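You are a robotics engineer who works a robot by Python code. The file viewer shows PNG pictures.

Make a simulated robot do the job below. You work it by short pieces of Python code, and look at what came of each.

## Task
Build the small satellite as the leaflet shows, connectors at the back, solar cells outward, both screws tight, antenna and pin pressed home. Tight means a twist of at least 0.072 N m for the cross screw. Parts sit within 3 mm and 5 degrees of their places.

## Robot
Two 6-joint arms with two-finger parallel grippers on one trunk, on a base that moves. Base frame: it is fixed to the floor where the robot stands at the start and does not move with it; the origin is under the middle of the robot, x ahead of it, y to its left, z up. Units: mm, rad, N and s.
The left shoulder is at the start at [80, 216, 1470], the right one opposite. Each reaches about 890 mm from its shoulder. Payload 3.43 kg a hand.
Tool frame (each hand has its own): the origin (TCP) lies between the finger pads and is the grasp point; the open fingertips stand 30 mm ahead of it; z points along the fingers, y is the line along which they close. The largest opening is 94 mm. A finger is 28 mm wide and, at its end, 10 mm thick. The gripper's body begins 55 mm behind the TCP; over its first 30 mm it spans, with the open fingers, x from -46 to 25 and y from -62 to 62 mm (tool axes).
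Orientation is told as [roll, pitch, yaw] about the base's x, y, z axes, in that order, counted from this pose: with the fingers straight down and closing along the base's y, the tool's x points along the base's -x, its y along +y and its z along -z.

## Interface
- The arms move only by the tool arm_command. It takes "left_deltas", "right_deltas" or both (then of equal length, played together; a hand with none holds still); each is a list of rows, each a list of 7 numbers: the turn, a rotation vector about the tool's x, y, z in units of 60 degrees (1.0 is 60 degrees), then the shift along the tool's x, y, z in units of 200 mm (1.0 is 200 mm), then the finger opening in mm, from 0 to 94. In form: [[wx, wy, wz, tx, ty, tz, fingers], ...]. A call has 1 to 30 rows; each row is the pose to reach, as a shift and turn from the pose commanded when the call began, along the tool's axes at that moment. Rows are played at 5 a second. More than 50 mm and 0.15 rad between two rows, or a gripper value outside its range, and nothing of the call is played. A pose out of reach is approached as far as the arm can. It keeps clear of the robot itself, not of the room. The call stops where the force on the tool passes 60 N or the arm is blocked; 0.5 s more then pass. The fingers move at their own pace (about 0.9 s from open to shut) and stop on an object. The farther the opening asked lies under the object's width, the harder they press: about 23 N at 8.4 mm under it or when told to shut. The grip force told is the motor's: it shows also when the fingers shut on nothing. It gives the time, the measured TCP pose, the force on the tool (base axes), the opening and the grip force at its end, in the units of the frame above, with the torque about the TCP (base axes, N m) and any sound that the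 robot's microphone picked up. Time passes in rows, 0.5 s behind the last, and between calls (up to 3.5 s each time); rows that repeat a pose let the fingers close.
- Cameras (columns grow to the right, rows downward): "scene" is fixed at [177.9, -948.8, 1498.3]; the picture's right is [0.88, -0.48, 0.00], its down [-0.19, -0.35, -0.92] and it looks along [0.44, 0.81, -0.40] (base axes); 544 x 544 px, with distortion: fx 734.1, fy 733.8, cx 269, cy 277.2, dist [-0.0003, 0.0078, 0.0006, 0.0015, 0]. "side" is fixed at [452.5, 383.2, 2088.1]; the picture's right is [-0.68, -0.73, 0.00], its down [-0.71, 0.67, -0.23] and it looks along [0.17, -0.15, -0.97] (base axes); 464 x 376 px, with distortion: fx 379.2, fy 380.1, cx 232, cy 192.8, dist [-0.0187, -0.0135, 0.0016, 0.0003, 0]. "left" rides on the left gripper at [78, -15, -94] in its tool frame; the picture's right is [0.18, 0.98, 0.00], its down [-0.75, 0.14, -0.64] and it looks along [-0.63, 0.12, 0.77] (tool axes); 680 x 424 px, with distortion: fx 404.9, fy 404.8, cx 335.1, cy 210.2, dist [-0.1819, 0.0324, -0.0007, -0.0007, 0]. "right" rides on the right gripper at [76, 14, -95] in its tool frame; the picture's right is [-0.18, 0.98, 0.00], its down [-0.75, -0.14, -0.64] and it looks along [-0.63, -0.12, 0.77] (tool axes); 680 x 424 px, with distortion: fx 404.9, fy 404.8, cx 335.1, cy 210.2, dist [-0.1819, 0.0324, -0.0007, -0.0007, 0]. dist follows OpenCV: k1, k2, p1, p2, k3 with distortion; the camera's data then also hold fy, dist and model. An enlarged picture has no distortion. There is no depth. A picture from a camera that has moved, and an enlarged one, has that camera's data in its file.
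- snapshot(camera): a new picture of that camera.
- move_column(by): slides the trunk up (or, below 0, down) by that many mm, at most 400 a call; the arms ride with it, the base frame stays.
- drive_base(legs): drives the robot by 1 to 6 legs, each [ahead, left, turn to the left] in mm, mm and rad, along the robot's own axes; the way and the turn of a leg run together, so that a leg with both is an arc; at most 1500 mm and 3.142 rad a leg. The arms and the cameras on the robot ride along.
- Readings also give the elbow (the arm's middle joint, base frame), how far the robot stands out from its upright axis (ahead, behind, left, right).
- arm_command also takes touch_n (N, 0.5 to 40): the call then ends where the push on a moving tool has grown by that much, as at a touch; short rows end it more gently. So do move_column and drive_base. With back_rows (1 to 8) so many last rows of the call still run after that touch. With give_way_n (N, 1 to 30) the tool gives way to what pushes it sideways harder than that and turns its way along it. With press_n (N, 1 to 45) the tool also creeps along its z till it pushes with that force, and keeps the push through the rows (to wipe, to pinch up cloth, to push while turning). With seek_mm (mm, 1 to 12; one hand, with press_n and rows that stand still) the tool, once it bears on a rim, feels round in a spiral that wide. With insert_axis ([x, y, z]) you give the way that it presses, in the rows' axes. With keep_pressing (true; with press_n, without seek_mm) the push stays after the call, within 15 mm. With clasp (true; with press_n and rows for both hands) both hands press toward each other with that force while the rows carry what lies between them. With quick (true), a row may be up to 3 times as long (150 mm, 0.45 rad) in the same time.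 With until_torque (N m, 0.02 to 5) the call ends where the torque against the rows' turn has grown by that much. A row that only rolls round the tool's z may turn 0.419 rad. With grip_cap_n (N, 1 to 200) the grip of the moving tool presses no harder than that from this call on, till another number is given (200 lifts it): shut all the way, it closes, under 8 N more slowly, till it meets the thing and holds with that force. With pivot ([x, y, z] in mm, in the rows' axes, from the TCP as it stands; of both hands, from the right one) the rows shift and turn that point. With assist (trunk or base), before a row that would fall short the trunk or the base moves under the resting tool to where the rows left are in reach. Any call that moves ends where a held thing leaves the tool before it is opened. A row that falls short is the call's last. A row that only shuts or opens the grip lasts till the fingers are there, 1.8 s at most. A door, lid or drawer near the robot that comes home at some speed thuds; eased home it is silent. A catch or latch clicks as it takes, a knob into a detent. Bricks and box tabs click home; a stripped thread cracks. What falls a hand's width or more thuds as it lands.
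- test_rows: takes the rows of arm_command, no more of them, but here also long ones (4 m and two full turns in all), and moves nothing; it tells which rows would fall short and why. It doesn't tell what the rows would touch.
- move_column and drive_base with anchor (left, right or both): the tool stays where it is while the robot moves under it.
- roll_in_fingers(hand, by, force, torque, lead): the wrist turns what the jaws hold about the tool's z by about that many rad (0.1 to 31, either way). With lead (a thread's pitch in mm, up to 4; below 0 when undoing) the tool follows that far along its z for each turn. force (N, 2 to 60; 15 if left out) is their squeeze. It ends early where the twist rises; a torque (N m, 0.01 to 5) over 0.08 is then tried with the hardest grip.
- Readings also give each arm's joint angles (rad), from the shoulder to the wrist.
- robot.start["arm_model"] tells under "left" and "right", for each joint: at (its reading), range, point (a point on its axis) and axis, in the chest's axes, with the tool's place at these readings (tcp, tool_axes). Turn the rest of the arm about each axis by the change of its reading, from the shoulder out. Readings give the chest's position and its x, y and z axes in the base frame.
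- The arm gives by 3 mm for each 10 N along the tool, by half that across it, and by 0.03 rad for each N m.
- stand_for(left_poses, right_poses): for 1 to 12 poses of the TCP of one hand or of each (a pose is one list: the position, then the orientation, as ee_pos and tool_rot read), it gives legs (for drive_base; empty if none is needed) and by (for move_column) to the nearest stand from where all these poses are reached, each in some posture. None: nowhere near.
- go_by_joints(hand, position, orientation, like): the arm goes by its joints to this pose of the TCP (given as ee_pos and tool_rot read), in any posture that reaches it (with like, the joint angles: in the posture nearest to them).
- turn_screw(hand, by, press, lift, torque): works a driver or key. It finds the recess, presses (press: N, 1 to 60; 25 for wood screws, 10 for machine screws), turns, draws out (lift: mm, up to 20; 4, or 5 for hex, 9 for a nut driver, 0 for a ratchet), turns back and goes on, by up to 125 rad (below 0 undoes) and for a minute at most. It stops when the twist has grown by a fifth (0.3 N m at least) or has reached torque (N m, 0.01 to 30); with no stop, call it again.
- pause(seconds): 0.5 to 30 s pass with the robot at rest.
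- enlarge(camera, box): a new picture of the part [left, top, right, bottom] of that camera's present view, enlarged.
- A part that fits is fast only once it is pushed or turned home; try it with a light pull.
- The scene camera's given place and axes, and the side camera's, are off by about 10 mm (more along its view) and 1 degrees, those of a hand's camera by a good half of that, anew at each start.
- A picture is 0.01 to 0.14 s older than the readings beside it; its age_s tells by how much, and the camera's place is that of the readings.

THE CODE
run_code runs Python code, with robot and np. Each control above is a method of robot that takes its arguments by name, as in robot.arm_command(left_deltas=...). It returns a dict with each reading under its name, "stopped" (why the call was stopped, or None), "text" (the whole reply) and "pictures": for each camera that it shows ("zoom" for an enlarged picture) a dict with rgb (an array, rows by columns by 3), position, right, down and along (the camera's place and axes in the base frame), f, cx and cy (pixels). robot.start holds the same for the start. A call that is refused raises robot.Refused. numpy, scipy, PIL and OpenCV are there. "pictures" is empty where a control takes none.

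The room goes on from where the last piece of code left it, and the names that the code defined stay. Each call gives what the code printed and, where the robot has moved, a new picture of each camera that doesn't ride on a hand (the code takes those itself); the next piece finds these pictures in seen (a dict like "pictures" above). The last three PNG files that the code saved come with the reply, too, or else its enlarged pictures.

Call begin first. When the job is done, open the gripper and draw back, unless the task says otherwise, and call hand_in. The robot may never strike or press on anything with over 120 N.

Request:
begin()

```text
The code runs in /workdir/runs/start0.
t: 0.0
left_ee_pos: [443.0, 269.9, 999.3]
left_tool_rot: [0.001, 0.001, 0.0]
left_ft_force: [0.8, 0.4, -0.9]
left_wrist_torque: [0.02, 0.04, -0.01]
left_grip_width: 94.0
left_grasp_force: 0.1
left_joint angles: [0.148, 0.068, 0.0, 1.918, 0.0, -1.986, -0.148]
left_elbow: [141.6, 223.8, 1111.4]
right_ee_pos: [374.7, -102.9, 999.4]
right_tool_rot: [0.0, -0.001, 0.0]
right_ft_force: [0.1, -0.6, 0.0]
right_wrist_torque: [-0.02, -0.01, 0.01]
right_grip_width: 94.0
right_grasp_force: 0.2
right_joint angles: [-0.365, -0.066, 0.0, 2.07, 0.0, -2.004, 0.365]
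right_elbow: [91.5, -209.9, 1105.4]
trunk travel left (down, up): [-801.0, 39.0]
robot x, y, heading: [1.0, 4.5, -0.005]
stands out: [489.0, 332.0, 332.0, 306.0]
chest position: [0.4, -1.0, 1470.4]
chest axes: [[1.0, 0.0, -0.0002], [0.0, 1.0, 0.0], [0.0002, 0.0, 1.0]]
at 0 s; pictures: scene, side
```

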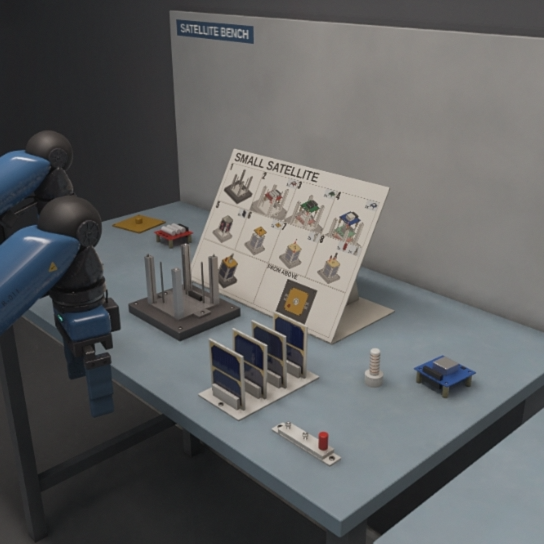

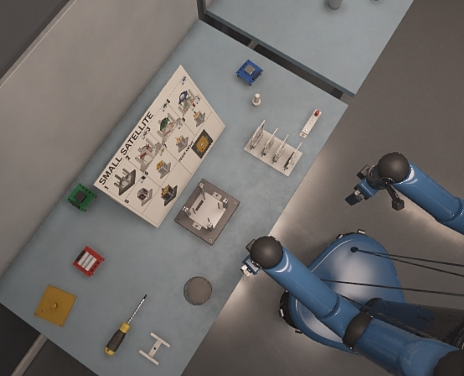

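```python
print(robot.start.keys())
print(robot.start['arm_model'])
r=robot.enlarge(camera='scene',box=[190,140,400,350])
r=robot.enlarge(camera='side',box=[90,60,240,230])
print(r['pictures']['zoom'].keys(), r['pictures']['zoom']['rgb'].shape)
```

```text
dict_keys(['stopped', 'text', 't', 'left_ee_pos', 'left_tool_rot', 'left_ft_force', 'left_wrist_torque', 'left_grip_width', 'left_grasp_force', 'left_joint angles', 'left_elbow', 'right_ee_pos', 'right_tool_rot', 'right_ft_force', 'right_wrist_torque', 'right_grip_width', 'right_grasp_force', 'right_joint angles', 'right_elbow', 'trunk travel left (down, up)', 'robot x, y, heading', 'stands out', 'chest position', 'chest axes', 'pictures', 'arm_model'])
{'left': {'at': [0.14818, 0.06877, 0.0, 1.91777, 0.0, -1.98653, -0.14818], 'range': [[-1.8675, 1.8675], [-1.15192, 2.16421], [0.0, 0.0], [0.03491, 2.56563], [-2.86234, 2.86234], [-2.00713, 2.00713], [-3.00197, 3.00197]], 'point': [[79.7, 215.6, 102.1], [79.8, 215.6, 0.2], [87.2, 216.7, -108.2], [140.9, 224.7, -358.8], [247.7, 240.7, -351.6], [443.0, 269.8, -264.4], [443.0, 269.8, -334.4]], 'axis': [[-0.0002, 0.0, 1.0], [0.1477, -0.989, 0.0], [0.0, 0.0, 0.0], [0.1477, -0.989, 0.0], [-0.9047, -0.1351, -0.404], [0.1477, -0.989, -0.0001], [-0.0001, -0.0001, 1.0]], 'slides': [False, False, False, False, False, False, False], 'tcp': [443.1, 269.8, -469.4], 'tool_axes': [[-1.0, 0.0, -0.0001], [0.0, 1.0, 0.0001], [0.0001, 0.0001, -1.0]]}, 'right': {'at': [-0.36477, -0.06667, 0.0, 2.06961, 0.0, -2.00294, 0.36477], 'range': [[-1.8675, 1.8675], [-1.15192, 2.16421], [0.0, 0.0], [0.03491, 2.56563], [-2.86234, 2.86234], [-2.00713, 2.00713], [-3.00197, 3.00197]], 'point': [[79.7, -215.7, 102.1], [79.8, -215.7, 0.2], [73.0, -218.2, -108.3], [91.8, -211.1, -363.9], [192.5, -172.6, -354.9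], [375.6, -102.7, -264.4], [375.6, -102.7, -334.4]], 'axis': [[0.0002, 0.0, -1.0], [0.3568, -0.9342, 0.0], [0.0, 0.0, 0.0], [0.3568, -0.9342, 0.0], [0.8482, 0.324, 0.419], [0.3568, -0.9342, 0.0001], [0.0003, 0.0, -1.0]], 'slides': [False, False, False, False, False, False, False], 'tcp': [375.7, -102.7, -469.4], 'tool_axes': [[-1.0, 0.0, -0.0003], [0.0, 1.0, 0.0], [0.0003, 0.0, -1.0]]}}
dict_keys(['position', 'right', 'down', 'along', 'f', 'cx', 'cy', 'age_s', 'rgb']) (380, 464, 3)
at 0 s; pictures: 002_zoom.png, 003_zoom.png
```

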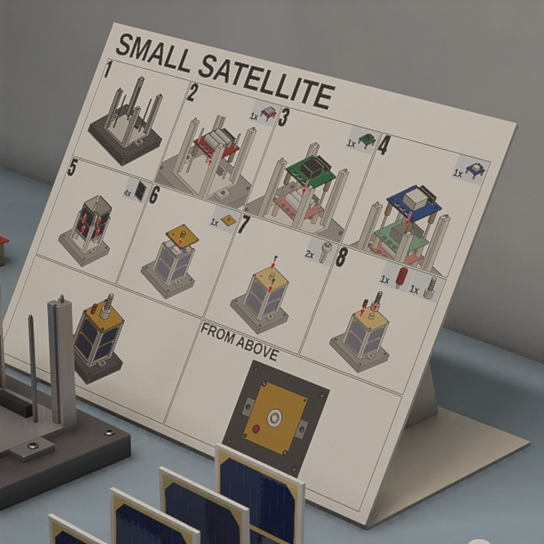

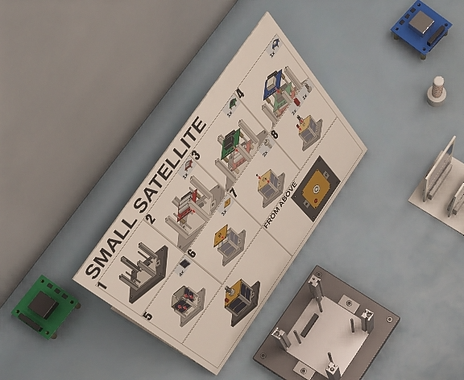

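```python
r=robot.enlarge(camera='scene',box=[218,158,308,248])
r=robot.enlarge(camera='scene',box=[290,170,385,265])
r=robot.enlarge(camera='scene',box=[265,230,355,320])
```

```text
at 0 s; pictures: 004_zoom.png, 005_zoom.png, 006_zoom.png
```

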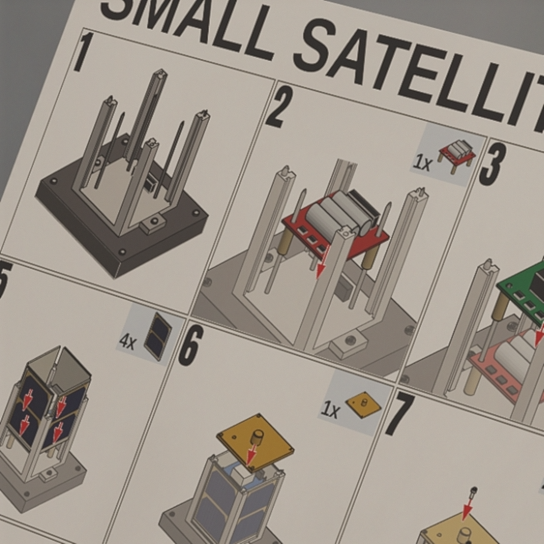

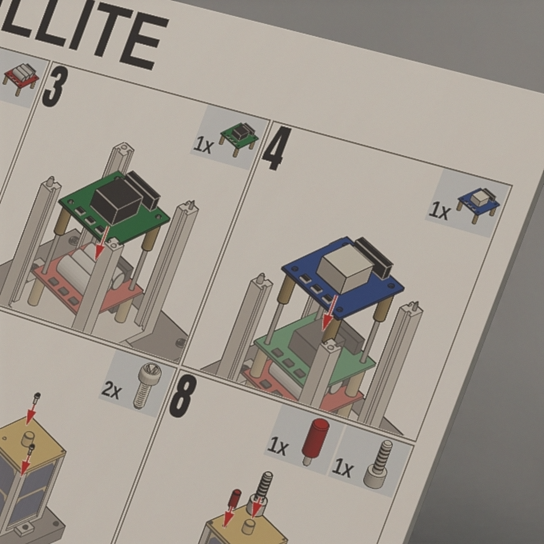

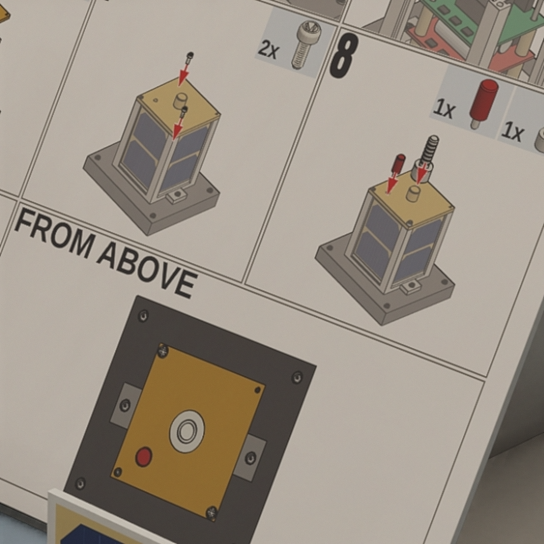

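```python
r=robot.enlarge(camera='scene',box=[120,230,250,360])
r=robot.enlarge(camera='scene',box=[190,300,360,470])
r=robot.enlarge(camera='scene',box=[350,320,490,420])
```

```text
at 0 s; pictures: 007_zoom.png, 008_zoom.png, 009_zoom.png
```

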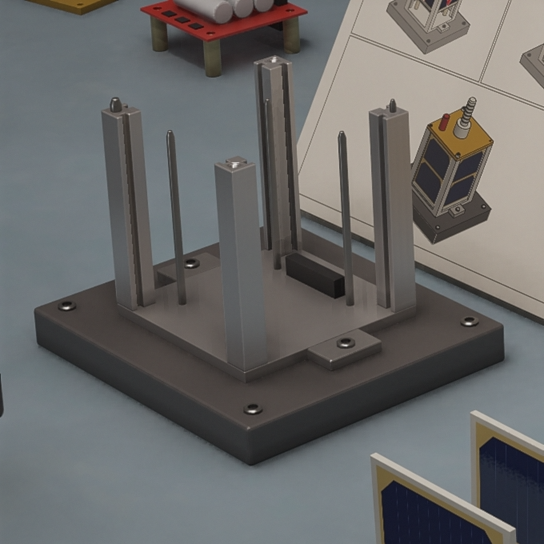

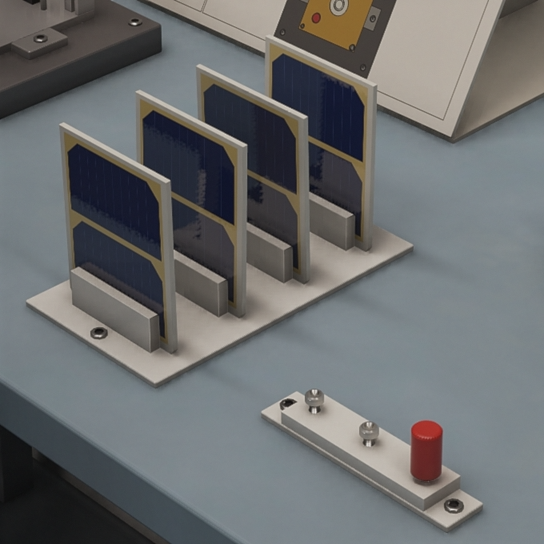

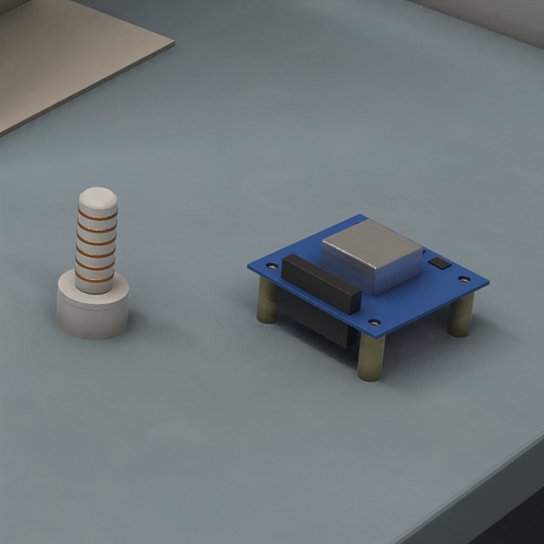

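```python
r=robot.enlarge(camera='side',box=[165,170,255,250])
r=robot.enlarge(camera='side',box=[20,170,230,376])
r=robot.enlarge(camera='side',box=[220,50,340,180])
```

```text
at 0 s; pictures: 010_zoom.png, 011_zoom.png, 012_zoom.png
```

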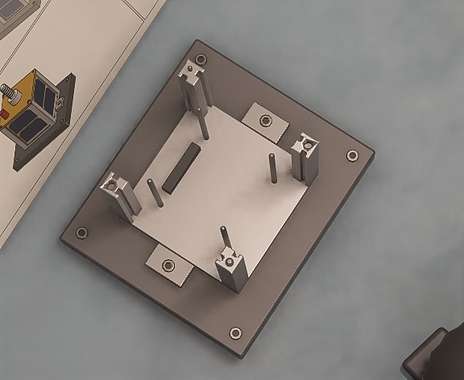

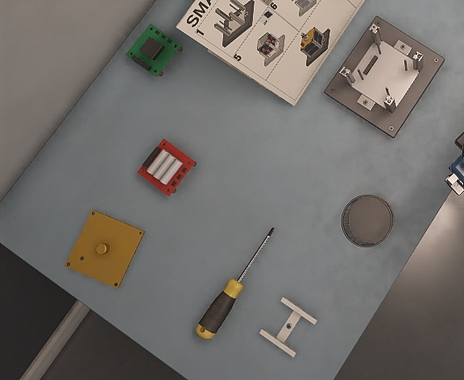

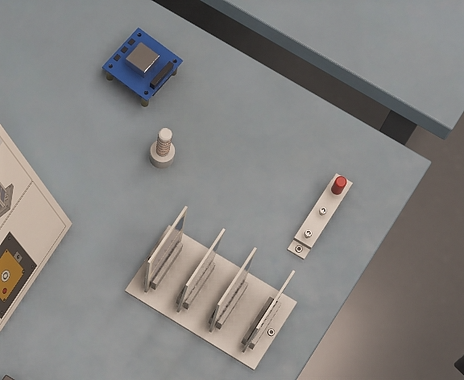

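```python
r=robot.enlarge(camera='side',box=[95,285,185,370])
r=robot.enlarge(camera='side',box=[170,265,230,315])
r=robot.enlarge(camera='side',box=[25,240,115,330])
```

```text
at 0 s; pictures: 013_zoom.png, 014_zoom.png, 015_zoom.png
```

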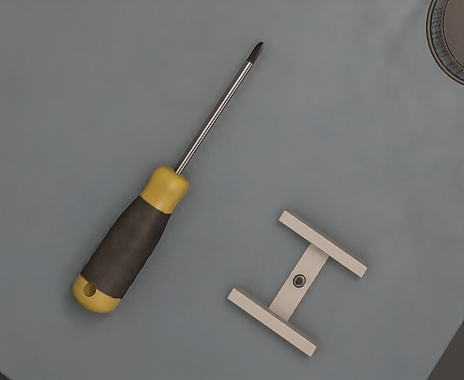

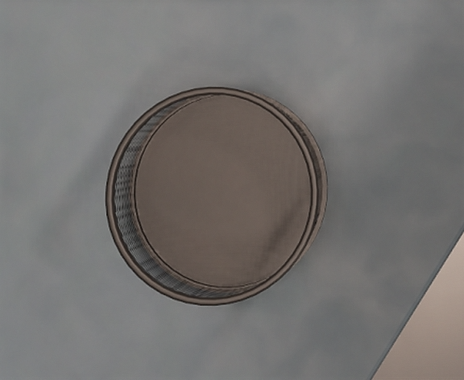

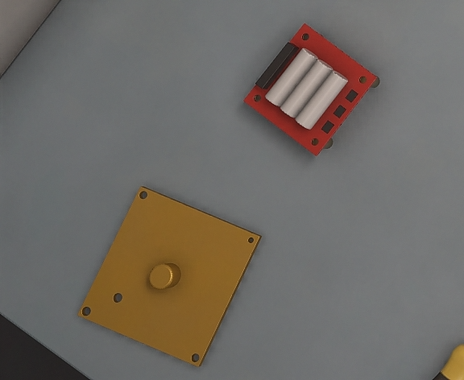

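```python
from PIL import Image
import cv2
a=robot.snapshot(camera='left'); b=robot.snapshot(camera='right')
print(a['text']); print({k:v for k,v in a['pictures']['left'].items() if k!='rgb'})
print({k:v for k,v in b['pictures']['right'].items() if k!='rgb'})
print({k:v for k,v in robot.start['pictures']['scene'].items() if k!='rgb'})
print({k:v for k,v in robot.start['pictures']['side'].items() if k!='rgb'})
Image.fromarray(a['pictures']['left']['rgb']).save('l.png');Image.fromarray(b['pictures']['right']['rgb']).save('r.png')
```

```text
taken
{'position': array([ 365. ,  254.2, 1094.5]), 'right': array([-0.1834,  0.983 ,  0.0011]), 'down': array([0.7538, 0.14  , 0.642 ]), 'along': array([ 0.631 ,  0.1185, -0.7667]), 'f': 404.9, 'cx': 335.1, 'cy': 210.2, 'fy': 404.8, 'dist': array([-0.1819,  0.0324, -0.0007, -0.0007,  0.    ]), 'model': 'radial', 'age_s': 0.03}
{'position': array([ 299.5,  -89. , 1095.5]), 'right': array([ 1.849e-01,  9.828e-01, -5.000e-04]), 'down': array([ 0.7532, -0.1414,  0.6424]), 'along': array([ 0.6313, -0.1191, -0.7663]), 'f': 404.9, 'cx': 335.1, 'cy': 210.2, 'fy': 404.8, 'dist': array([-0.1819,  0.0324, -0.0007, -0.0007,  0.    ]), 'model': 'radial', 'age_s': 0.044}
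{'position': array([ 177.9, -948.8, 1498.3]), 'right': array([ 0.8777, -0.4792,  0.    ]), 'down': array([-0.1895, -0.347 , -0.9185]), 'along': array([ 0.4402,  0.8062, -0.3954]), 'f': 734.1, 'cx': 269.0, 'cy': 277.2, 'fy': 733.8, 'dist': array([-0.0003,  0.0078,  0.0006,  0.0015,  0.    ]), 'model': 'radial', 'age_s': 0.031}
{'position': array([ 452.5,  383.2, 2088.1]), 'right': array([-0.684 , -0.7295,  0.    ]), 'down': array([-0.7106,  0.6662, -0.2264]), 'along': array([ 0.1652, -0.1549, -0.974 ]), 'f': 379.2, 'cx': 232.0, 'cy': 192.8, 'fy': 380.1, 'dist': array([-0.0187, -0.0135,  0.0016,  0.0003,  0.    ]), 'model': 'radial', 'age_s': 0.033}
at 0 s; pictures: l.png, r.png
```

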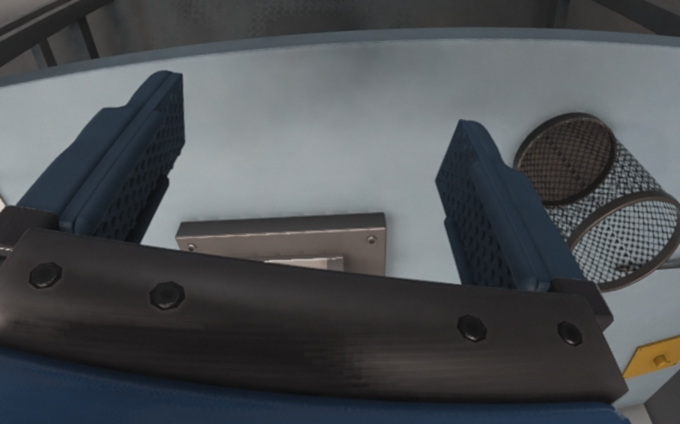

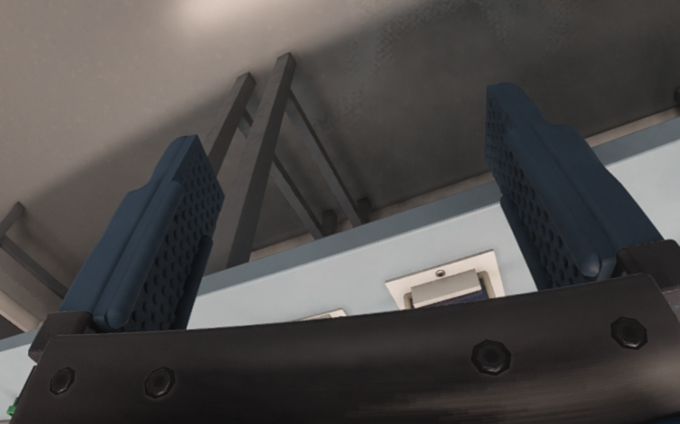

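```python
from scipy.spatial.transform import Rotation as Rot
np.set_printoptions(precision=2,suppress=True,linewidth=150)
PIC={}
def K(p): return np.array([[p['f'],0,p['cx']],[0,p.get('fy',p['f']),p['cy']],[0,0,1.]])
def D(p): return np.array(p.get('dist',np.zeros(5)),float)
def RC(p):
    M=np.array([p['right'],p['down'],p['along']],float).T
    u,s,vt=np.linalg.svd(M); return u@vt
def ray(p,uv):
    n=cv2.undistortPointsIter(np.array([[uv]],float),K(p),D(p),None,None,(cv2.TERM_CRITERIA_COUNT|cv2.TERM_CRITERIA_EPS,50,1e-9))[0,0]
    d=RC(p)@np.array([n[0],n[1],1.]); return np.array(p['position'],float), d/np.linalg.norm(d)
def proj(p,X):
    X=np.atleast_2d(np.array(X,float)); Xc=(X-np.array(p['position']))@RC(p)
    uv,_=cv2.projectPoints(Xc,np.zeros(3),np.zeros(3),K(p),D(p)); return uv[:,0,:].squeeze()
def onz(p,uv,z):
    o,d=ray(p,uv); return o+d*(z-o[2])/d[2]
def tri(*obs):
    A=np.zeros((3,3));b=np.zeros(3);rs=[ray(p,uv) for p,uv in obs]
    for o,d in rs:
        M=np.eye(3)-np.outer(d,d);A+=M;b+=M@o
    X=np.linalg.solve(A,b)
    return X,[round(float(np.linalg.norm(np.cross(X-o,d))),2) for o,d in rs]
def zoom(cam,box,name=None):
    p=robot.enlarge(camera=cam,box=[int(round(b)) for b in box])['pictures']['zoom']
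    if name: PIC[name]=p
    return p
def snap(cam,name=None,save=True):
    p=robot.snapshot(camera=cam)['pictures'][cam]
    if name: PIC[name]=p
    if save: Image.fromarray(p['rgb']).save((name or cam)+'.png')
    return p
s1=zoom('scene',[120,230,250,360]); d1=zoom('side',[165,170,255,250])
for n,a,b in [('fl screw',(67,305),(235,333)),('fr',(253,408),(352,156)),('br',(469,321),(201,59)),('post FL pin',(115,100),(229,260)),('post FR',(235,162),(307,145)),('post BR pin',(392,101),(190,68)),('post BL',(274,61),(113,186)),('rod FL',(170,132),(224,227)),('rod BR',(342,132),(199,109))]:
    print(n,*tri((s1,a),(d1,b)))
sc=robot.start['pictures']['scene'];sd=robot.start['pictures']['side']
for n,a,b in [('table corner',(342,523),(348,104)),('pin',(323,434),(317,113)),('ant',(375,350),(257,96)),('blue',(445,362),(249,69)),('red',(174,229),(88,259)),('lid knob',(139,218),(56,304))]:
    print(n,*tri((sc,a),(sd,b)))
```

```text
fl screw [587.33 347.13 869.27] [5.55, 5.55]
fr [623.62 205.98 868.39] [4.04, 4.04]
br [745.53 235.92 871.19] [3.78, 3.78]
post FL pin [610.39 322.95 979.1 ] [5.64, 5.64]
post FR [633.12 237.31 974.48] [3.85, 3.85]
post BR pin [719.34 258.25 980.26] [3.77, 3.77]
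post BL [696.58 343.98 975.57] [4.07, 4.07]
rod FL [630.88 310.17 963.61] [5.02, 5.02]
rod BR [699.1  270.37 964.43] [3.9, 3.9]
table corner [ 616.74 -343.53  836.22] [1.71, 1.71]
pin [ 664.05 -217.31  877.35] [0.97, 0.97]
ant [841.13 -97.47 908.8 ] [0.67, 0.67]
blue [ 941.38 -157.19  888.92] [0.23, 0.23]
red [801.   667.58 891.46] [7.88, 7.88]
lid knob [765.79 828.76 877.64] [7.64, 7.64]
at 0 s; pictures: 018_zoom.png, 019_zoom.png
```

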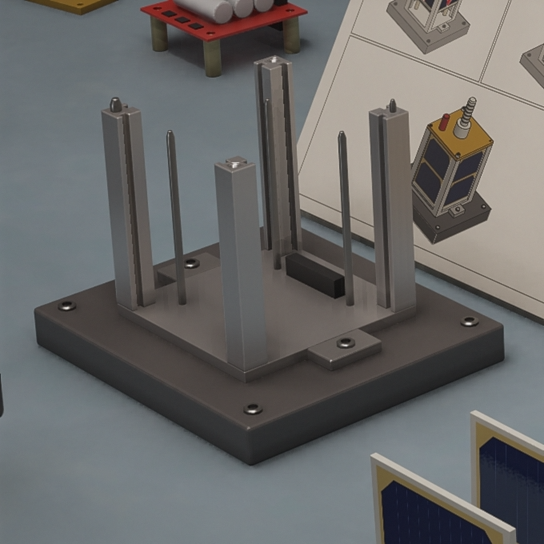

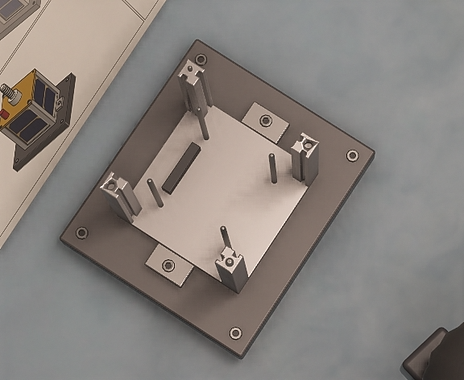

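```python
R0=np.diag([-1.,1,-1])
def Rrpy(rpy): return Rot.from_euler('xyz',rpy).as_matrix()@R0
def rpyR(R): return Rot.from_matrix(R@R0).as_euler('xyz')
def Rz(a): return Rot.from_rotvec([0,0,a]).as_matrix()
def Ry(a): return Rot.from_rotvec([0,a,0]).as_matrix()
def Rx(a): return Rot.from_rotvec([a,0,0]).as_matrix()
def Rd(yaw,pitch=0,roll=0): return Rz(np.radians(yaw))@Ry(np.radians(pitch))@Rx(np.radians(roll))@R0
AM=robot.start['arm_model']
def fk(h,q,full=False):
    m=AM[h];R=np.eye(3);t=np.zeros(3);pts=[]
    for i in range(7):
        ax=np.array(m['axis'][i]);p=np.array(m['point'][i]);pts.append(R@p+t)
        if np.linalg.norm(ax)<.5: continue
        Ri=Rot.from_rotvec(ax/np.linalg.norm(ax)*(q[i]-m['at'][i])).as_matrix()
        t=t+R@(p-Ri@p);R=R@Ri
    out=(R@np.array(m['tcp'])+t, R@np.array(m['tool_axes']).T)
    return out+(pts,) if full else out
LAST=dict(robot.start)
for k in ['left_ee_pos','left_tool_rot','left_joint angles','chest position','chest axes','robot x, y, heading']: print(k,repr(LAST[k]))
r=robot.pause(seconds=0.5); print(r['text'])
p=snap('left',save=False);print(p['position'])
print(fk('left',r['left_joint angles']))
for n,uv in [('green',(82,196)),('red',(88,259)),('lid',(56,304)),('cup',(199,290)),('H',(154,349)),('sd tip',(145,295)),('sd end',(109,354)),('tab edge1',(348,104)),('tab edge2',(180,376)),('leaf fl',(160,228)),('leaf fr',(226,125))]:
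    print(n,onz(sd,uv,850))
zoom('scene',[0,280,272,544]);zoom('side',[220,130,464,376])
```

```text
left_ee_pos [443.0, 269.9, 999.3]
left_tool_rot [0.001, 0.001, 0.0]
left_joint angles [0.148, 0.068, 0.0, 1.918, 0.0, -1.986, -0.148]
chest position [0.4, -1.0, 1470.4]
chest axes [[1.0, 0.0, -0.0002], [0.0, 1.0, 0.0], [0.0002, 0.0, 1.0]]
robot x, y, heading [1.0, 4.5, -0.005]
t: 0.5
left_ee_pos: [443.1, 269.9, 999.3]
left_tool_rot: [0.001, 0.001, 0.0]
left_ft_force: [0.0, 0.6, 0.3]
left_mean force: [0.29, -0.2, -0.07]
left_wrist_torque: [0.02, -0.02, 0.02]
left_grip_width: 94.0
left_grasp_force: 0.1
left_joint angles: [0.148, 0.068, 0.0, 1.918, 0.0, -1.986, -0.148]
left_elbow: [141.6, 223.8, 1111.4]
right_ee_pos: [374.8, -102.9, 999.4]
right_tool_rot: [0.0, -0.001, 0.0]
right_ft_force: [0.5, 0.9, -0.8]
right_mean force: [-0.07, 0.18, 0.05]
right_wrist_torque: [0.03, 0.01, 0.02]
right_grip_width: 94.0
right_grasp_force: 0.0
right_joint angles: [-0.365, -0.066, 0.0, 2.07, 0.0, -2.004, 0.365]
right_elbow: [91.5, -209.9, 1105.4]
trunk travel left (down, up): [-801.0, 39.0]
robot x, y, heading: [1.0, 4.5, -0.005]
stands out: [489.0, 332.0, 332.0, 306.0]
chest position: [0.4, -1.0, 1470.4]
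chest axes: [[1.0, 0.0, -0.0002], [0.0, 1.0, 0.0], [0.0002, 0.0, 1.0]]
[ 365.1  254.2 1094.5]
(array([ 442.88,  269.7 , -469.61]), array([[-1.,  0.,  0.],
       [ 0.,  1.,  0.],
       [-0.,  0., -1.]]))
green [999.17 561.07 850.  ]
red [821.24 675.59 850.  ]
lid [780.72 837.39 850.  ]
cup [504.1  478.06 850.  ]
H [468.32 696.65 850.  ]
sd tip [609.39 613.06 850.  ]
sd end [551.56 807.47 850.  ]
tab edge1 [ 616.52 -336.36  850.  ]
tab edge2 [356.3  689.19 850.  ]
leaf fl [737.88 439.73 850.  ]
leaf fr [854.28  35.31 850.  ]
at 1 s; pictures: scene, side, 022_zoom.png, 023_zoom.png
```

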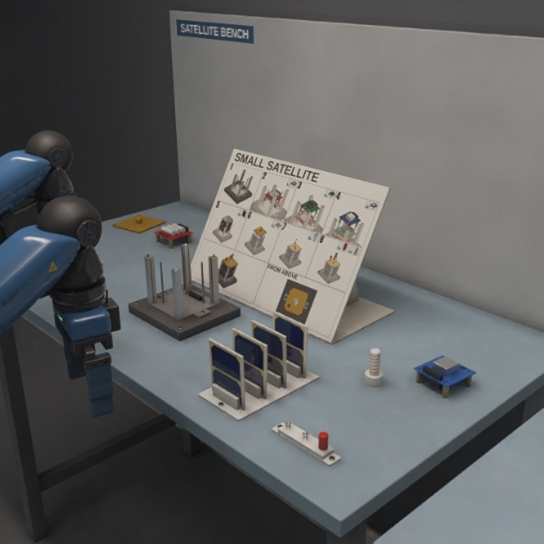

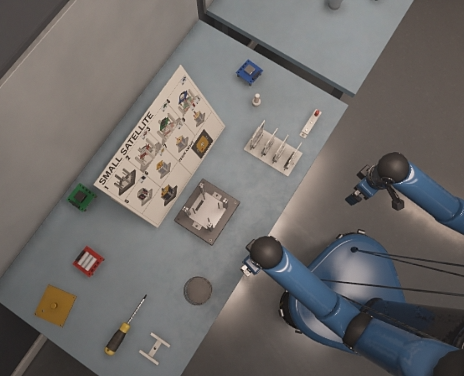

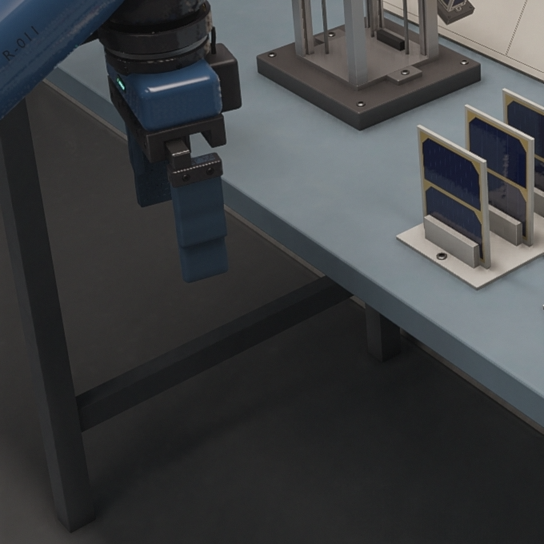

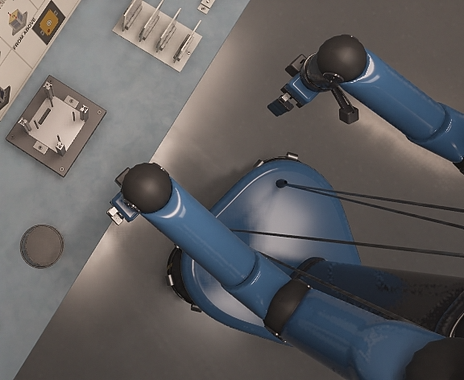

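```python
from scipy.optimize import least_squares
GRIP={'left':94.,'right':94.}
CMD={'left':None,'right':None}
def upd(r):
    LAST.update({k:v for k,v in r.items() if k!='pictures'}); return r
def meas(h): return np.array(LAST[h+'_ee_pos'],float),Rrpy(LAST[h+'_tool_rot'])
def cur(h): return CMD[h] if CMD[h] is not None else meas(h)
def show(h,r=None):
    r=r or LAST
    print(h,'pos',r[h+'_ee_pos'],'rpy°',np.degrees(r[h+'_tool_rot']),'F',r[h+'_ft_force'],'T',r[h+'_wrist_torque'],'w',r[h+'_grip_width'],'g',r[h+'_grasp_force'],'q',r[h+'_joint angles'],'| stop:',r.get('stopped'))
def row(p0,Ra,p,R,g):
    return list(Rot.from_matrix(Ra.T@R).as_rotvec()/np.radians(60))+list(Ra.T@(p-p0)/200)+[float(g)]
def path(p0,Ra,p1,R1,step,astep,ease=True):
    rv=Rot.from_matrix(Ra.T@R1).as_rotvec()
    k=1.5 if ease else 1
    n=int(max(1,np.ceil(k*np.linalg.norm(p1-p0)/step),np.ceil(k*np.linalg.norm(rv)/astep)))
    out=[]
    for i in range(1,n+1):
        s=i/n
        if ease: s=3*s*s-2*s**3
        out.append((p0+(p1-p0)*s,Ra@Rot.from_rotvec(rv*s).as_matrix()))
    return out
def extra(r):
    keys=tuple(r.keys())
    return [l for l in r['text'].split('\n') if not l.startswith(('t:','left_','right_','trunk travel','robot x','stands out','chest '))]
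def play(h,poses,g=None,quiet=False,check=True,**kw):
    if g is None: g=GRIP[h]
    for i in range(0,len(poses),30):
        ch=poses[i:i+30];p0,Ra=cur(h)
        rows=[row(p0,Ra,p,R,g) for p,R in ch]
        r=upd(robot.arm_command(**{h+'_deltas':rows},**kw)); GRIP[h]=g
        CMD[h]=(ch[-1][0].copy(),ch[-1][1].copy())
        pm,Rm=meas(h)
        if r['stopped'] or np.linalg.norm(pm-CMD[h][0])>8 or any(k in kw for k in('press_n','give_way_n','seek_mm')):
            CMD[h]=None
            if r['stopped'] or i+30<len(poses): break
    if not quiet:
        show(h,r); e=extra(r)
        if e: print(e)
    return r
def mv(h,pos=None,R=None,g=None,d=None,step=40,astep=.13,ease=True,hold=0,**kw):
    p0,Ra=cur(h)
    p1=np.array(pos,float) if pos is not None else p0.copy()
    if d is not None: p1=p1+np.array(d,float)
    R1=Ra if R is None else R
    ps=path(p0,Ra,p1,R1,step,astep,ease); ps+= [ps[-1]]*hold
    return play(h,ps,g,**kw)
def chest(): return np.array(LAST['chest position'],float),np.array(LAST['chest axes'],float).T
def ik(h,p,R,q0=None,cp=None,cR=None):
    if cp is None: cp,cR=chest()
    pl=cR.T@(np.array(p)-cp);Rl=cR.T@R
    q0=np.array(LAST[h+'_joint angles'] if q0 is None else q0,float);idx=[0,1,3,4,5,6]
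    rg=np.array(AM[h]['range'])[idx]
    def f(x):
        q=np.zeros(7);q[idx]=x;a,b=fk(h,q)
        return np.r_[a-pl,200*Rot.from_matrix(b.T@Rl).as_rotvec()]
    s=least_squares(f,np.clip(q0[idx],rg[:,0]+1e-4,rg[:,1]-1e-4),bounds=(rg[:,0],rg[:,1]))
    q=np.zeros(7);q[idx]=s.x
    return q,round(float(np.linalg.norm(s.fun)),1)
def col(by,**kw):
    r=upd(robot.move_column(by=by,**kw))
    for h in CMD:
        if CMD[h] is not None and not r['stopped'] and 'anchor' not in kw: CMD[h]=(CMD[h][0]+[0,0,by],CMD[h][1])
        else: CMD[h]=None
    print('chest',r['chest position'],r['stopped'],extra(r)); return r
def drive(legs,**kw):
    r=upd(robot.drive_base(legs=legs,**kw)); CMD['left']=CMD['right']=None
    print('base',r['robot x, y, heading'],'chest',r['chest position'],r['stopped'],extra(r)); return r
upd(r)
TH=14.
for p in [(560,270,1080),(500,250,1060),(600,280,1100),(665,290,1000),(665,290,920),(665,290,1180)]:
    print(p,*ik('left',p,Rd(TH)))
col(35)
mv('left',(560,265,1075),Rd(TH))
p=snap('left','a1');print(p['position'])
```

```text
(560, 270, 1080) [ 0.11  0.41  0.    1.66  0.   -2.01  0.13] 18.0
(500, 250, 1060) [ 0.08  0.22  0.    1.88  0.   -2.01  0.16] 22.1
(600, 280, 1100) [ 0.13  0.55  0.    1.5   0.   -2.01  0.12] 13.9
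(665, 290, 1000) [ 0.13  0.74  0.    0.88  0.   -1.62  0.12] 0.0
(665, 290, 920) [ 0.13  0.9   0.    0.3   0.   -1.2   0.12] 0.0
(665, 290, 1180) [ 0.13  0.85  0.    1.21  0.   -2.01  0.12] 20.8
chest [0.2, 0.3, 1502.1] None []
left pos [559.3, 266.5, 1075.1] rpy° [ 0.06  0.29 14.15] F [0.1, 0.0, -0.3] T [-0.02, -0.03, 0.04] w 94.0 g 0.1 q [0.103, 0.41, 0.0, 1.576, 0.002, -1.991, 0.143] | stop: None
["left joints allow a turn about the tool's z of: [3.142, -2.793]"]
[ 489.   232.3 1167. ]
at 3 s; pictures: scene, side, a1.png
```

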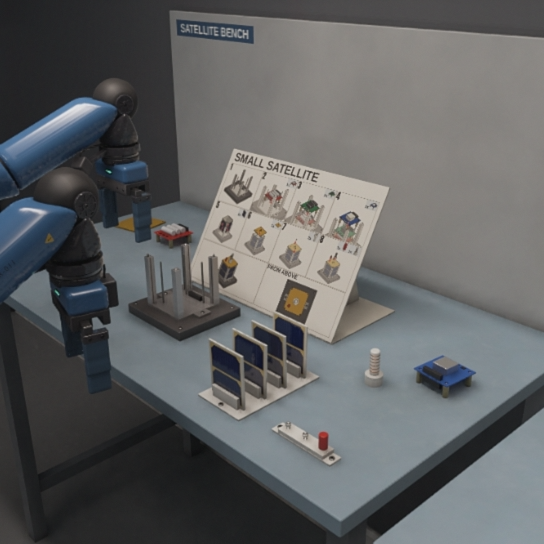

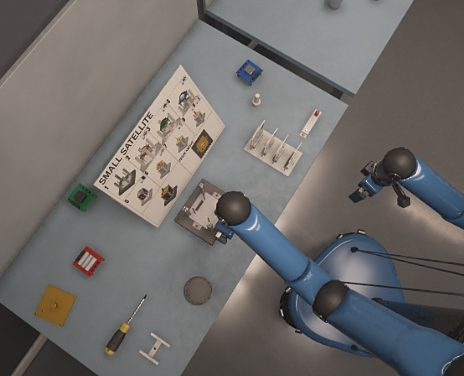

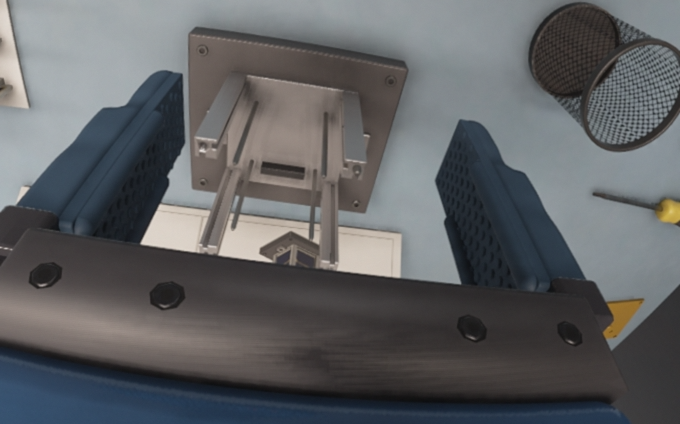

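```python
for n,a,b in [('TL',(234,149),(94,187)),('TR',(389,187),(180,65)),('BR',(332,342),(226,125))]:
    print(n,*tri((sc,a),(sd,b)))
# nominal mounts from start pictures
MNT={}
def mount_from(h,p):
    pt,Rt=meas(h)
    return Rt.T@(np.array(p['position'])-pt), Rt.T@RC(p)
print(mount_from('left',PIC['a1']))
def orth(M):
    u,s,vt=np.linalg.svd(M); return u@vt
pl,pr=a1_=None,None
```

```text
TL [ 875.02  484.6  1120.5 ] [2.04, 2.04]
TR [ 990.35   82.22 1120.5 ] [0.47, 0.47]
BR [850.01  38.34 858.17] [1.65, 1.65]
(array([ 76.99, -15.88, -91.53]), array([[ 0.18, -0.75, -0.63],
       [ 0.98,  0.14,  0.12],
       [ 0.  , -0.64,  0.77]]))
at 3 s; pictures: none, as the robot has not moved
```

```python
print(robot.start['pictures'].keys())
for h in ['left','right']:
    p=snap(h,save=False); t,Rm=mount_from(h,p); print(h,t); print(np.array2string(Rm,precision=4))
    cp,cR=chest();a,b=fk(h,LAST[h+'_joint angles']);print('fk',cp+cR@a,np.degrees(rpyR(cR@b)),'read',LAST[h+'_ee_pos'],np.degrees(LAST[h+'_tool_rot']))
# vertical-tool reach: horizontal shoulder distance range vs drop of TCP under chest
for dz in [320,340,360,380,400,450,500,550,600,650]:
    ok=[r_ for r_ in range(200,720,10) if ik('left',(80+r_,216,1500-dz),Rd(0),q0=[0,.6,0,1.2,0,-1.7,0],cp=np.array([0,0,1500.]),cR=np.eye(3))[1]<0.3]
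    print(dz,ok[:1],ok[-1:])
```

```text
dict_keys(['scene', 'right', 'left', 'side'])
left [ 76.99 -15.88 -91.53]
[[ 0.1831 -0.7541 -0.6307]
 [ 0.9831  0.1421  0.1154]
 [ 0.0026 -0.6411  0.7674]]
fk [ 560.18  265.08 1073.74] [-0.05  0.31 14.05] read [559.3, 266.5, 1075.1] [ 0.06  0.29 14.15]
right [ 75.    12.6  -95.98]
[[-0.1839 -0.7557 -0.6286]
 [ 0.9829 -0.1412 -0.1178]
 [ 0.0003 -0.6395  0.7688]]
fk [ 375.82 -102.36 1033.84] [ 0.  0. -0.] read [375.7, -101.4, 1034.1] [ 0.   -0.06  0.  ]
320 [600] [670]
340 [590] [670]
360 [570] [660]
380 [550] [660]
400 [520] [650]
450 [420] [630]
500 [200] [610]
550 [200] [590]
600 [200] [550]
650 [200] [510]
at 3 s; pictures: none, as the robot has not moved
```

```python
def axes(r,d,a): return orth(np.array([r,d,a],float).T)
MN={'left':(np.array([78.,-15,-94]),axes([.1834,.983,0],[-.7538,.1404,-.642],[-.631,.1177,.7667])),
    'right':(np.array([76.,14,-95]),axes([-.1844,.9828,0],[-.754,-.1414,-.6418],[-.6307,-.1183,.7668]))}
def viewpose(h,T,R,dist,uv=(310,140)):
    t,Rm=MN[h]; n=np.array([(uv[0]-335.1)/404.9,(uv[1]-210.2)/404.9,1]);n/=np.linalg.norm(n)
    c=np.array(T,float)-dist*(R@Rm@n); return c-R@t
LC=np.array([862,261,989.]);LU=np.array([140,44,262.]);LU/=np.linalg.norm(LU);LR=np.array([115.3,-402.4,0]);LR/=np.linalg.norm(LR);LN=np.cross(LR,LU);LN/=np.linalg.norm(LN);print(LN)
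T=LC+LU*40
views=[]
for yaw,pit,rol,dist in [(14,-20,0,330),(14,-40,0,330),(-20,-30,0,330),(-30,-15,10,330),(45,-30,0,330),(55,-15,-10,330),(14,-25,25,300),(14,-25,-25,300),(14,-25,0,240),(14,-5,0,300),(-20,-25,-25,280),(50,-25,25,280),(14,-30,0,400)]:
    R=Rd(yaw,pit,rol);p=viewpose('left',T,R,dist);tip=p+R[:,2]*30
    q,e=ik('left',p,R)
    print((yaw,pit,rol,dist),p,'tipz',round(tip[2]),'leafdist',round((tip-LC)@LN),q,e); views.append((p,R))
```

```text
[-0.84 -0.24  0.49]
(14, -20, 0, 330) [ 735.88  235.38 1173.22] tipz 1145 leafdist 179 [ 0.    0.79  0.    1.2  -0.08 -1.64  0.22] 0.0
(14, -40, 0, 330) [ 694.99  225.18 1113.57] tipz 1091 leafdist 182 [-0.05  0.41  0.    1.54 -0.19 -1.28  0.28] 0.0
(-20, -30, 0, 330) [ 720.77  329.82 1145.24] tipz 1119 leafdist 155 [ 0.27  0.67  0.    1.27  0.29 -1.5  -0.57] 0.0
(-30, -15, 10, 330) [ 750.26  308.94 1183.51] tipz 1155 leafdist 155 [ 0.14  0.88  0.    1.05  0.02 -1.62 -0.64] 0.0
(45, -30, 0, 330) [ 756.03  148.57 1145.24] tipz 1119 leafdist 168 [-0.23  0.87  0.    0.9  -0.44 -1.48  0.99] 0.0
(55, -15, -10, 330) [ 773.27  179.01 1182.01] tipz 1153 leafdist 166 [-0.09  0.98  0.    0.86 -0.14 -1.55  1.01] 0.0
(14, -25, 25, 300) [ 769.86  172.42 1130.71] tipz 1106 leafdist 145 [-0.23  1.1   0.    0.36 -0.6  -1.33  0.68] 0.0
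(14, -25, -25, 300) [ 738.    308.26 1126.55] tipz 1102 leafdist 138 [ 0.27  0.72  0.    1.1   0.45 -1.41 -0.11] 0.0
(14, -25, 0, 240) [ 794.8   253.03 1108.45] tipz 1081 leafdist 92 [ 0.03  0.93  0.    0.7  -0.1  -1.2   0.23] 0.0
(14, -5, 0, 300) [ 794.83  251.06 1181.97] tipz 1152 leafdist 136 [ 0.04  1.3   0.    0.22 -0.02 -1.37  0.2 ] 17.0
(-20, -25, -25, 280) [ 798.13  369.22 1116.37] tipz 1092 leafdist 76 [ 0.36  1.16  0.    0.22  0.6  -1.23 -0.92] 51.2
(50, -25, 25, 280) [ 850.54  142.37 1121.03] tipz 1096 leafdist 88 [-0.23  1.2   0.    0.22 -0.54 -1.27  1.22] 108.0
(14, -30, 0, 400) [ 654.51  212.79 1179.97] tipz 1154 leafdist 253 [-0.06  0.48  0.    1.73 -0.15 -1.71  0.24] 0.0
at 3 s; pictures: none, as the robot has not moved
```

```python
import pickle
def state(h):
    cp,cR=chest();a,b=fk(h,LAST[h+'_joint angles'])
    return dict(cmd=cur(h),read=meas(h),fk=(a,b),chest=(cp,cR),q=list(LAST[h+'_joint angles']))
def tiles(h,boxes): return [zoom(h,b) for b in boxes]
BOXL=[[170,0,370,125],[300,0,500,125],[150,125,350,250],[290,135,490,260],[0,0,200,125],[470,0,670,125]]
CAL=[]
mv('left',(620,250,1130),Rd(TH,-20),quiet=True)
for i in [12,1,0,3,2,7,8,6,4,5]:
    p,R=views[i]; r=mv('left',p,R,hold=2)
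    if r['stopped']: break
    CAL.append(dict(st=state('left'),full=snap('left',save=False),t=tiles('left',BOXL)))
def mosaic(ims,nc,name,s=1.):
    ims=[cv2.resize(i,None,fx=s,fy=s,interpolation=cv2.INTER_AREA) if s!=1 else i for i in ims]
    H=max(i.shape[0] for i in ims);W=max(i.shape[1] for i in ims);nr=-(-len(ims)//nc)
    M=np.zeros((nr*H,nc*W,3),np.uint8)
    for k,i in enumerate(ims): M[k//nc*H:k//nc*H+i.shape[0],k%nc*W:k%nc*W+i.shape[1]]=i
    Image.fromarray(M).save(name)
mosaic([c['full']['rgb'] for c in CAL],3,'m1.png',.6)
mosaic([t['rgb'] for t in CAL[6]['t'][:4]],2,'m2.png')
```

```text
left pos [655.2, 211.3, 1180.3] rpy° [ -0.06 -29.97  14.21] F [-0.2, 0.0, -0.4] T [0.0, 0.0, 0.0] w 94.0 g 0.1 q [-0.061, 0.478, 0.0, 1.731, -0.152, -1.705, 0.25] | stop: None
["left joints allow a turn about the tool's z of: [3.142, -2.618]"]
left pos [694.9, 223.2, 1115.0] rpy° [ -0.11 -40.11  14.32] F [0.2, 0.1, 0.0] T [0.01, 0.01, 0.02] w 94.0 g 0.1 q [-0.049, 0.414, 0.0, 1.548, -0.195, -1.288, 0.286] | stop: None
["left joints allow a turn about the tool's z of: [3.142, -2.618]"]
left pos [734.7, 236.6, 1175.7] rpy° [ -0.06 -20.    14.15] F [0.0, -0.3, 1.3] T [0.0, 0.02, 0.0] w 94.0 g 0.1 q [0.005, 0.782, 0.0, 1.208, -0.082, -1.651, 0.222] | stop: None
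["left joints allow a turn about the tool's z of: [3.142, -2.793]"]
left pos [750.1, 308.9, 1183.9] rpy° [  9.97 -14.9  -30.19] F [-0.3, 0.2, -0.5] T [-0.01, 0.0, -0.02] w 94.0 g 0.0 q [0.143, 0.88, 0.0, 1.056, 0.021, -1.625, -0.642] | stop: None
["left joints allow a turn about the tool's z of: [2.269, -3.491]"]
left pos [721.6, 329.8, 1147.8] rpy° [ -0.29 -30.31 -19.82] F [0.1, -0.1, 0.0] T [0.0, 0.01, -0.03] w 94.0 g 0.1 q [0.269, 0.674, 0.0, 1.272, 0.298, -1.506, -0.571] | stop: None
["left joints allow a turn about the tool's z of: [2.443, -3.491]"]
left pos [738.7, 309.5, 1127.2] rpy° [-24.92 -25.1   13.98] F [0.5, -0.2, -0.6] T [-0.02, -0.01, -0.01] w 94.0 g 0.1 q [0.274, 0.714, 0.0, 1.105, 0.454, -1.412, -0.108] | stop: None
["left joints allow a turn about the tool's z of: [2.793, -2.967]"]
left pos [794.6, 255.3, 1110.0] rpy° [ -0.17 -24.87  13.92] F [0.3, -0.6, -0.1] T [-0.01, 0.03, 0.03] w 94.0 g 0.1 q [0.03, 0.925, 0.0, 0.703, -0.094, -1.204, 0.23] | stop: None
["left joints allow a turn about the tool's z of: [3.142, -2.793]"]
left pos [768.9, 172.0, 1132.2] rpy° [ 25.21 -25.15  14.04] F [0.7, -0.1, 0.2] T [-0.01, 0.0, -0.01] w 94.0 g 0.1 q [-0.229, 1.107, 0.0, 0.34, -0.609, -1.318, 0.688] | stop: None
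["left joints allow a turn about the tool's z of: [3.665, -2.269]"]
left pos [754.4, 148.5, 1145.1] rpy° [ -0.23 -30.37  45.09] F [0.2, 0.2, -0.2] T [-0.02, 0.01, 0.0] w 94.0 g 0.1 q [-0.229, 0.862, 0.0, 0.908, -0.443, -1.478, 0.99] | stop: None
["left joints allow a turn about the tool's z of: [3.84, -1.92]"]
left pos [771.0, 178.1, 1182.4] rpy° [-10.26 -15.01  55.  ] F [-0.7, -0.8, -0.1] T [0.0, 0.04, 0.01] w 94.0 g 0.0 q [-0.091, 0.96, 0.0, 0.887, -0.133, -1.559, 1.009] | stop: None
["left joints allow a turn about the tool's z of: [4.014, -1.92]"]
at 21 s; pictures: scene, side, m1.png, m2.png
```

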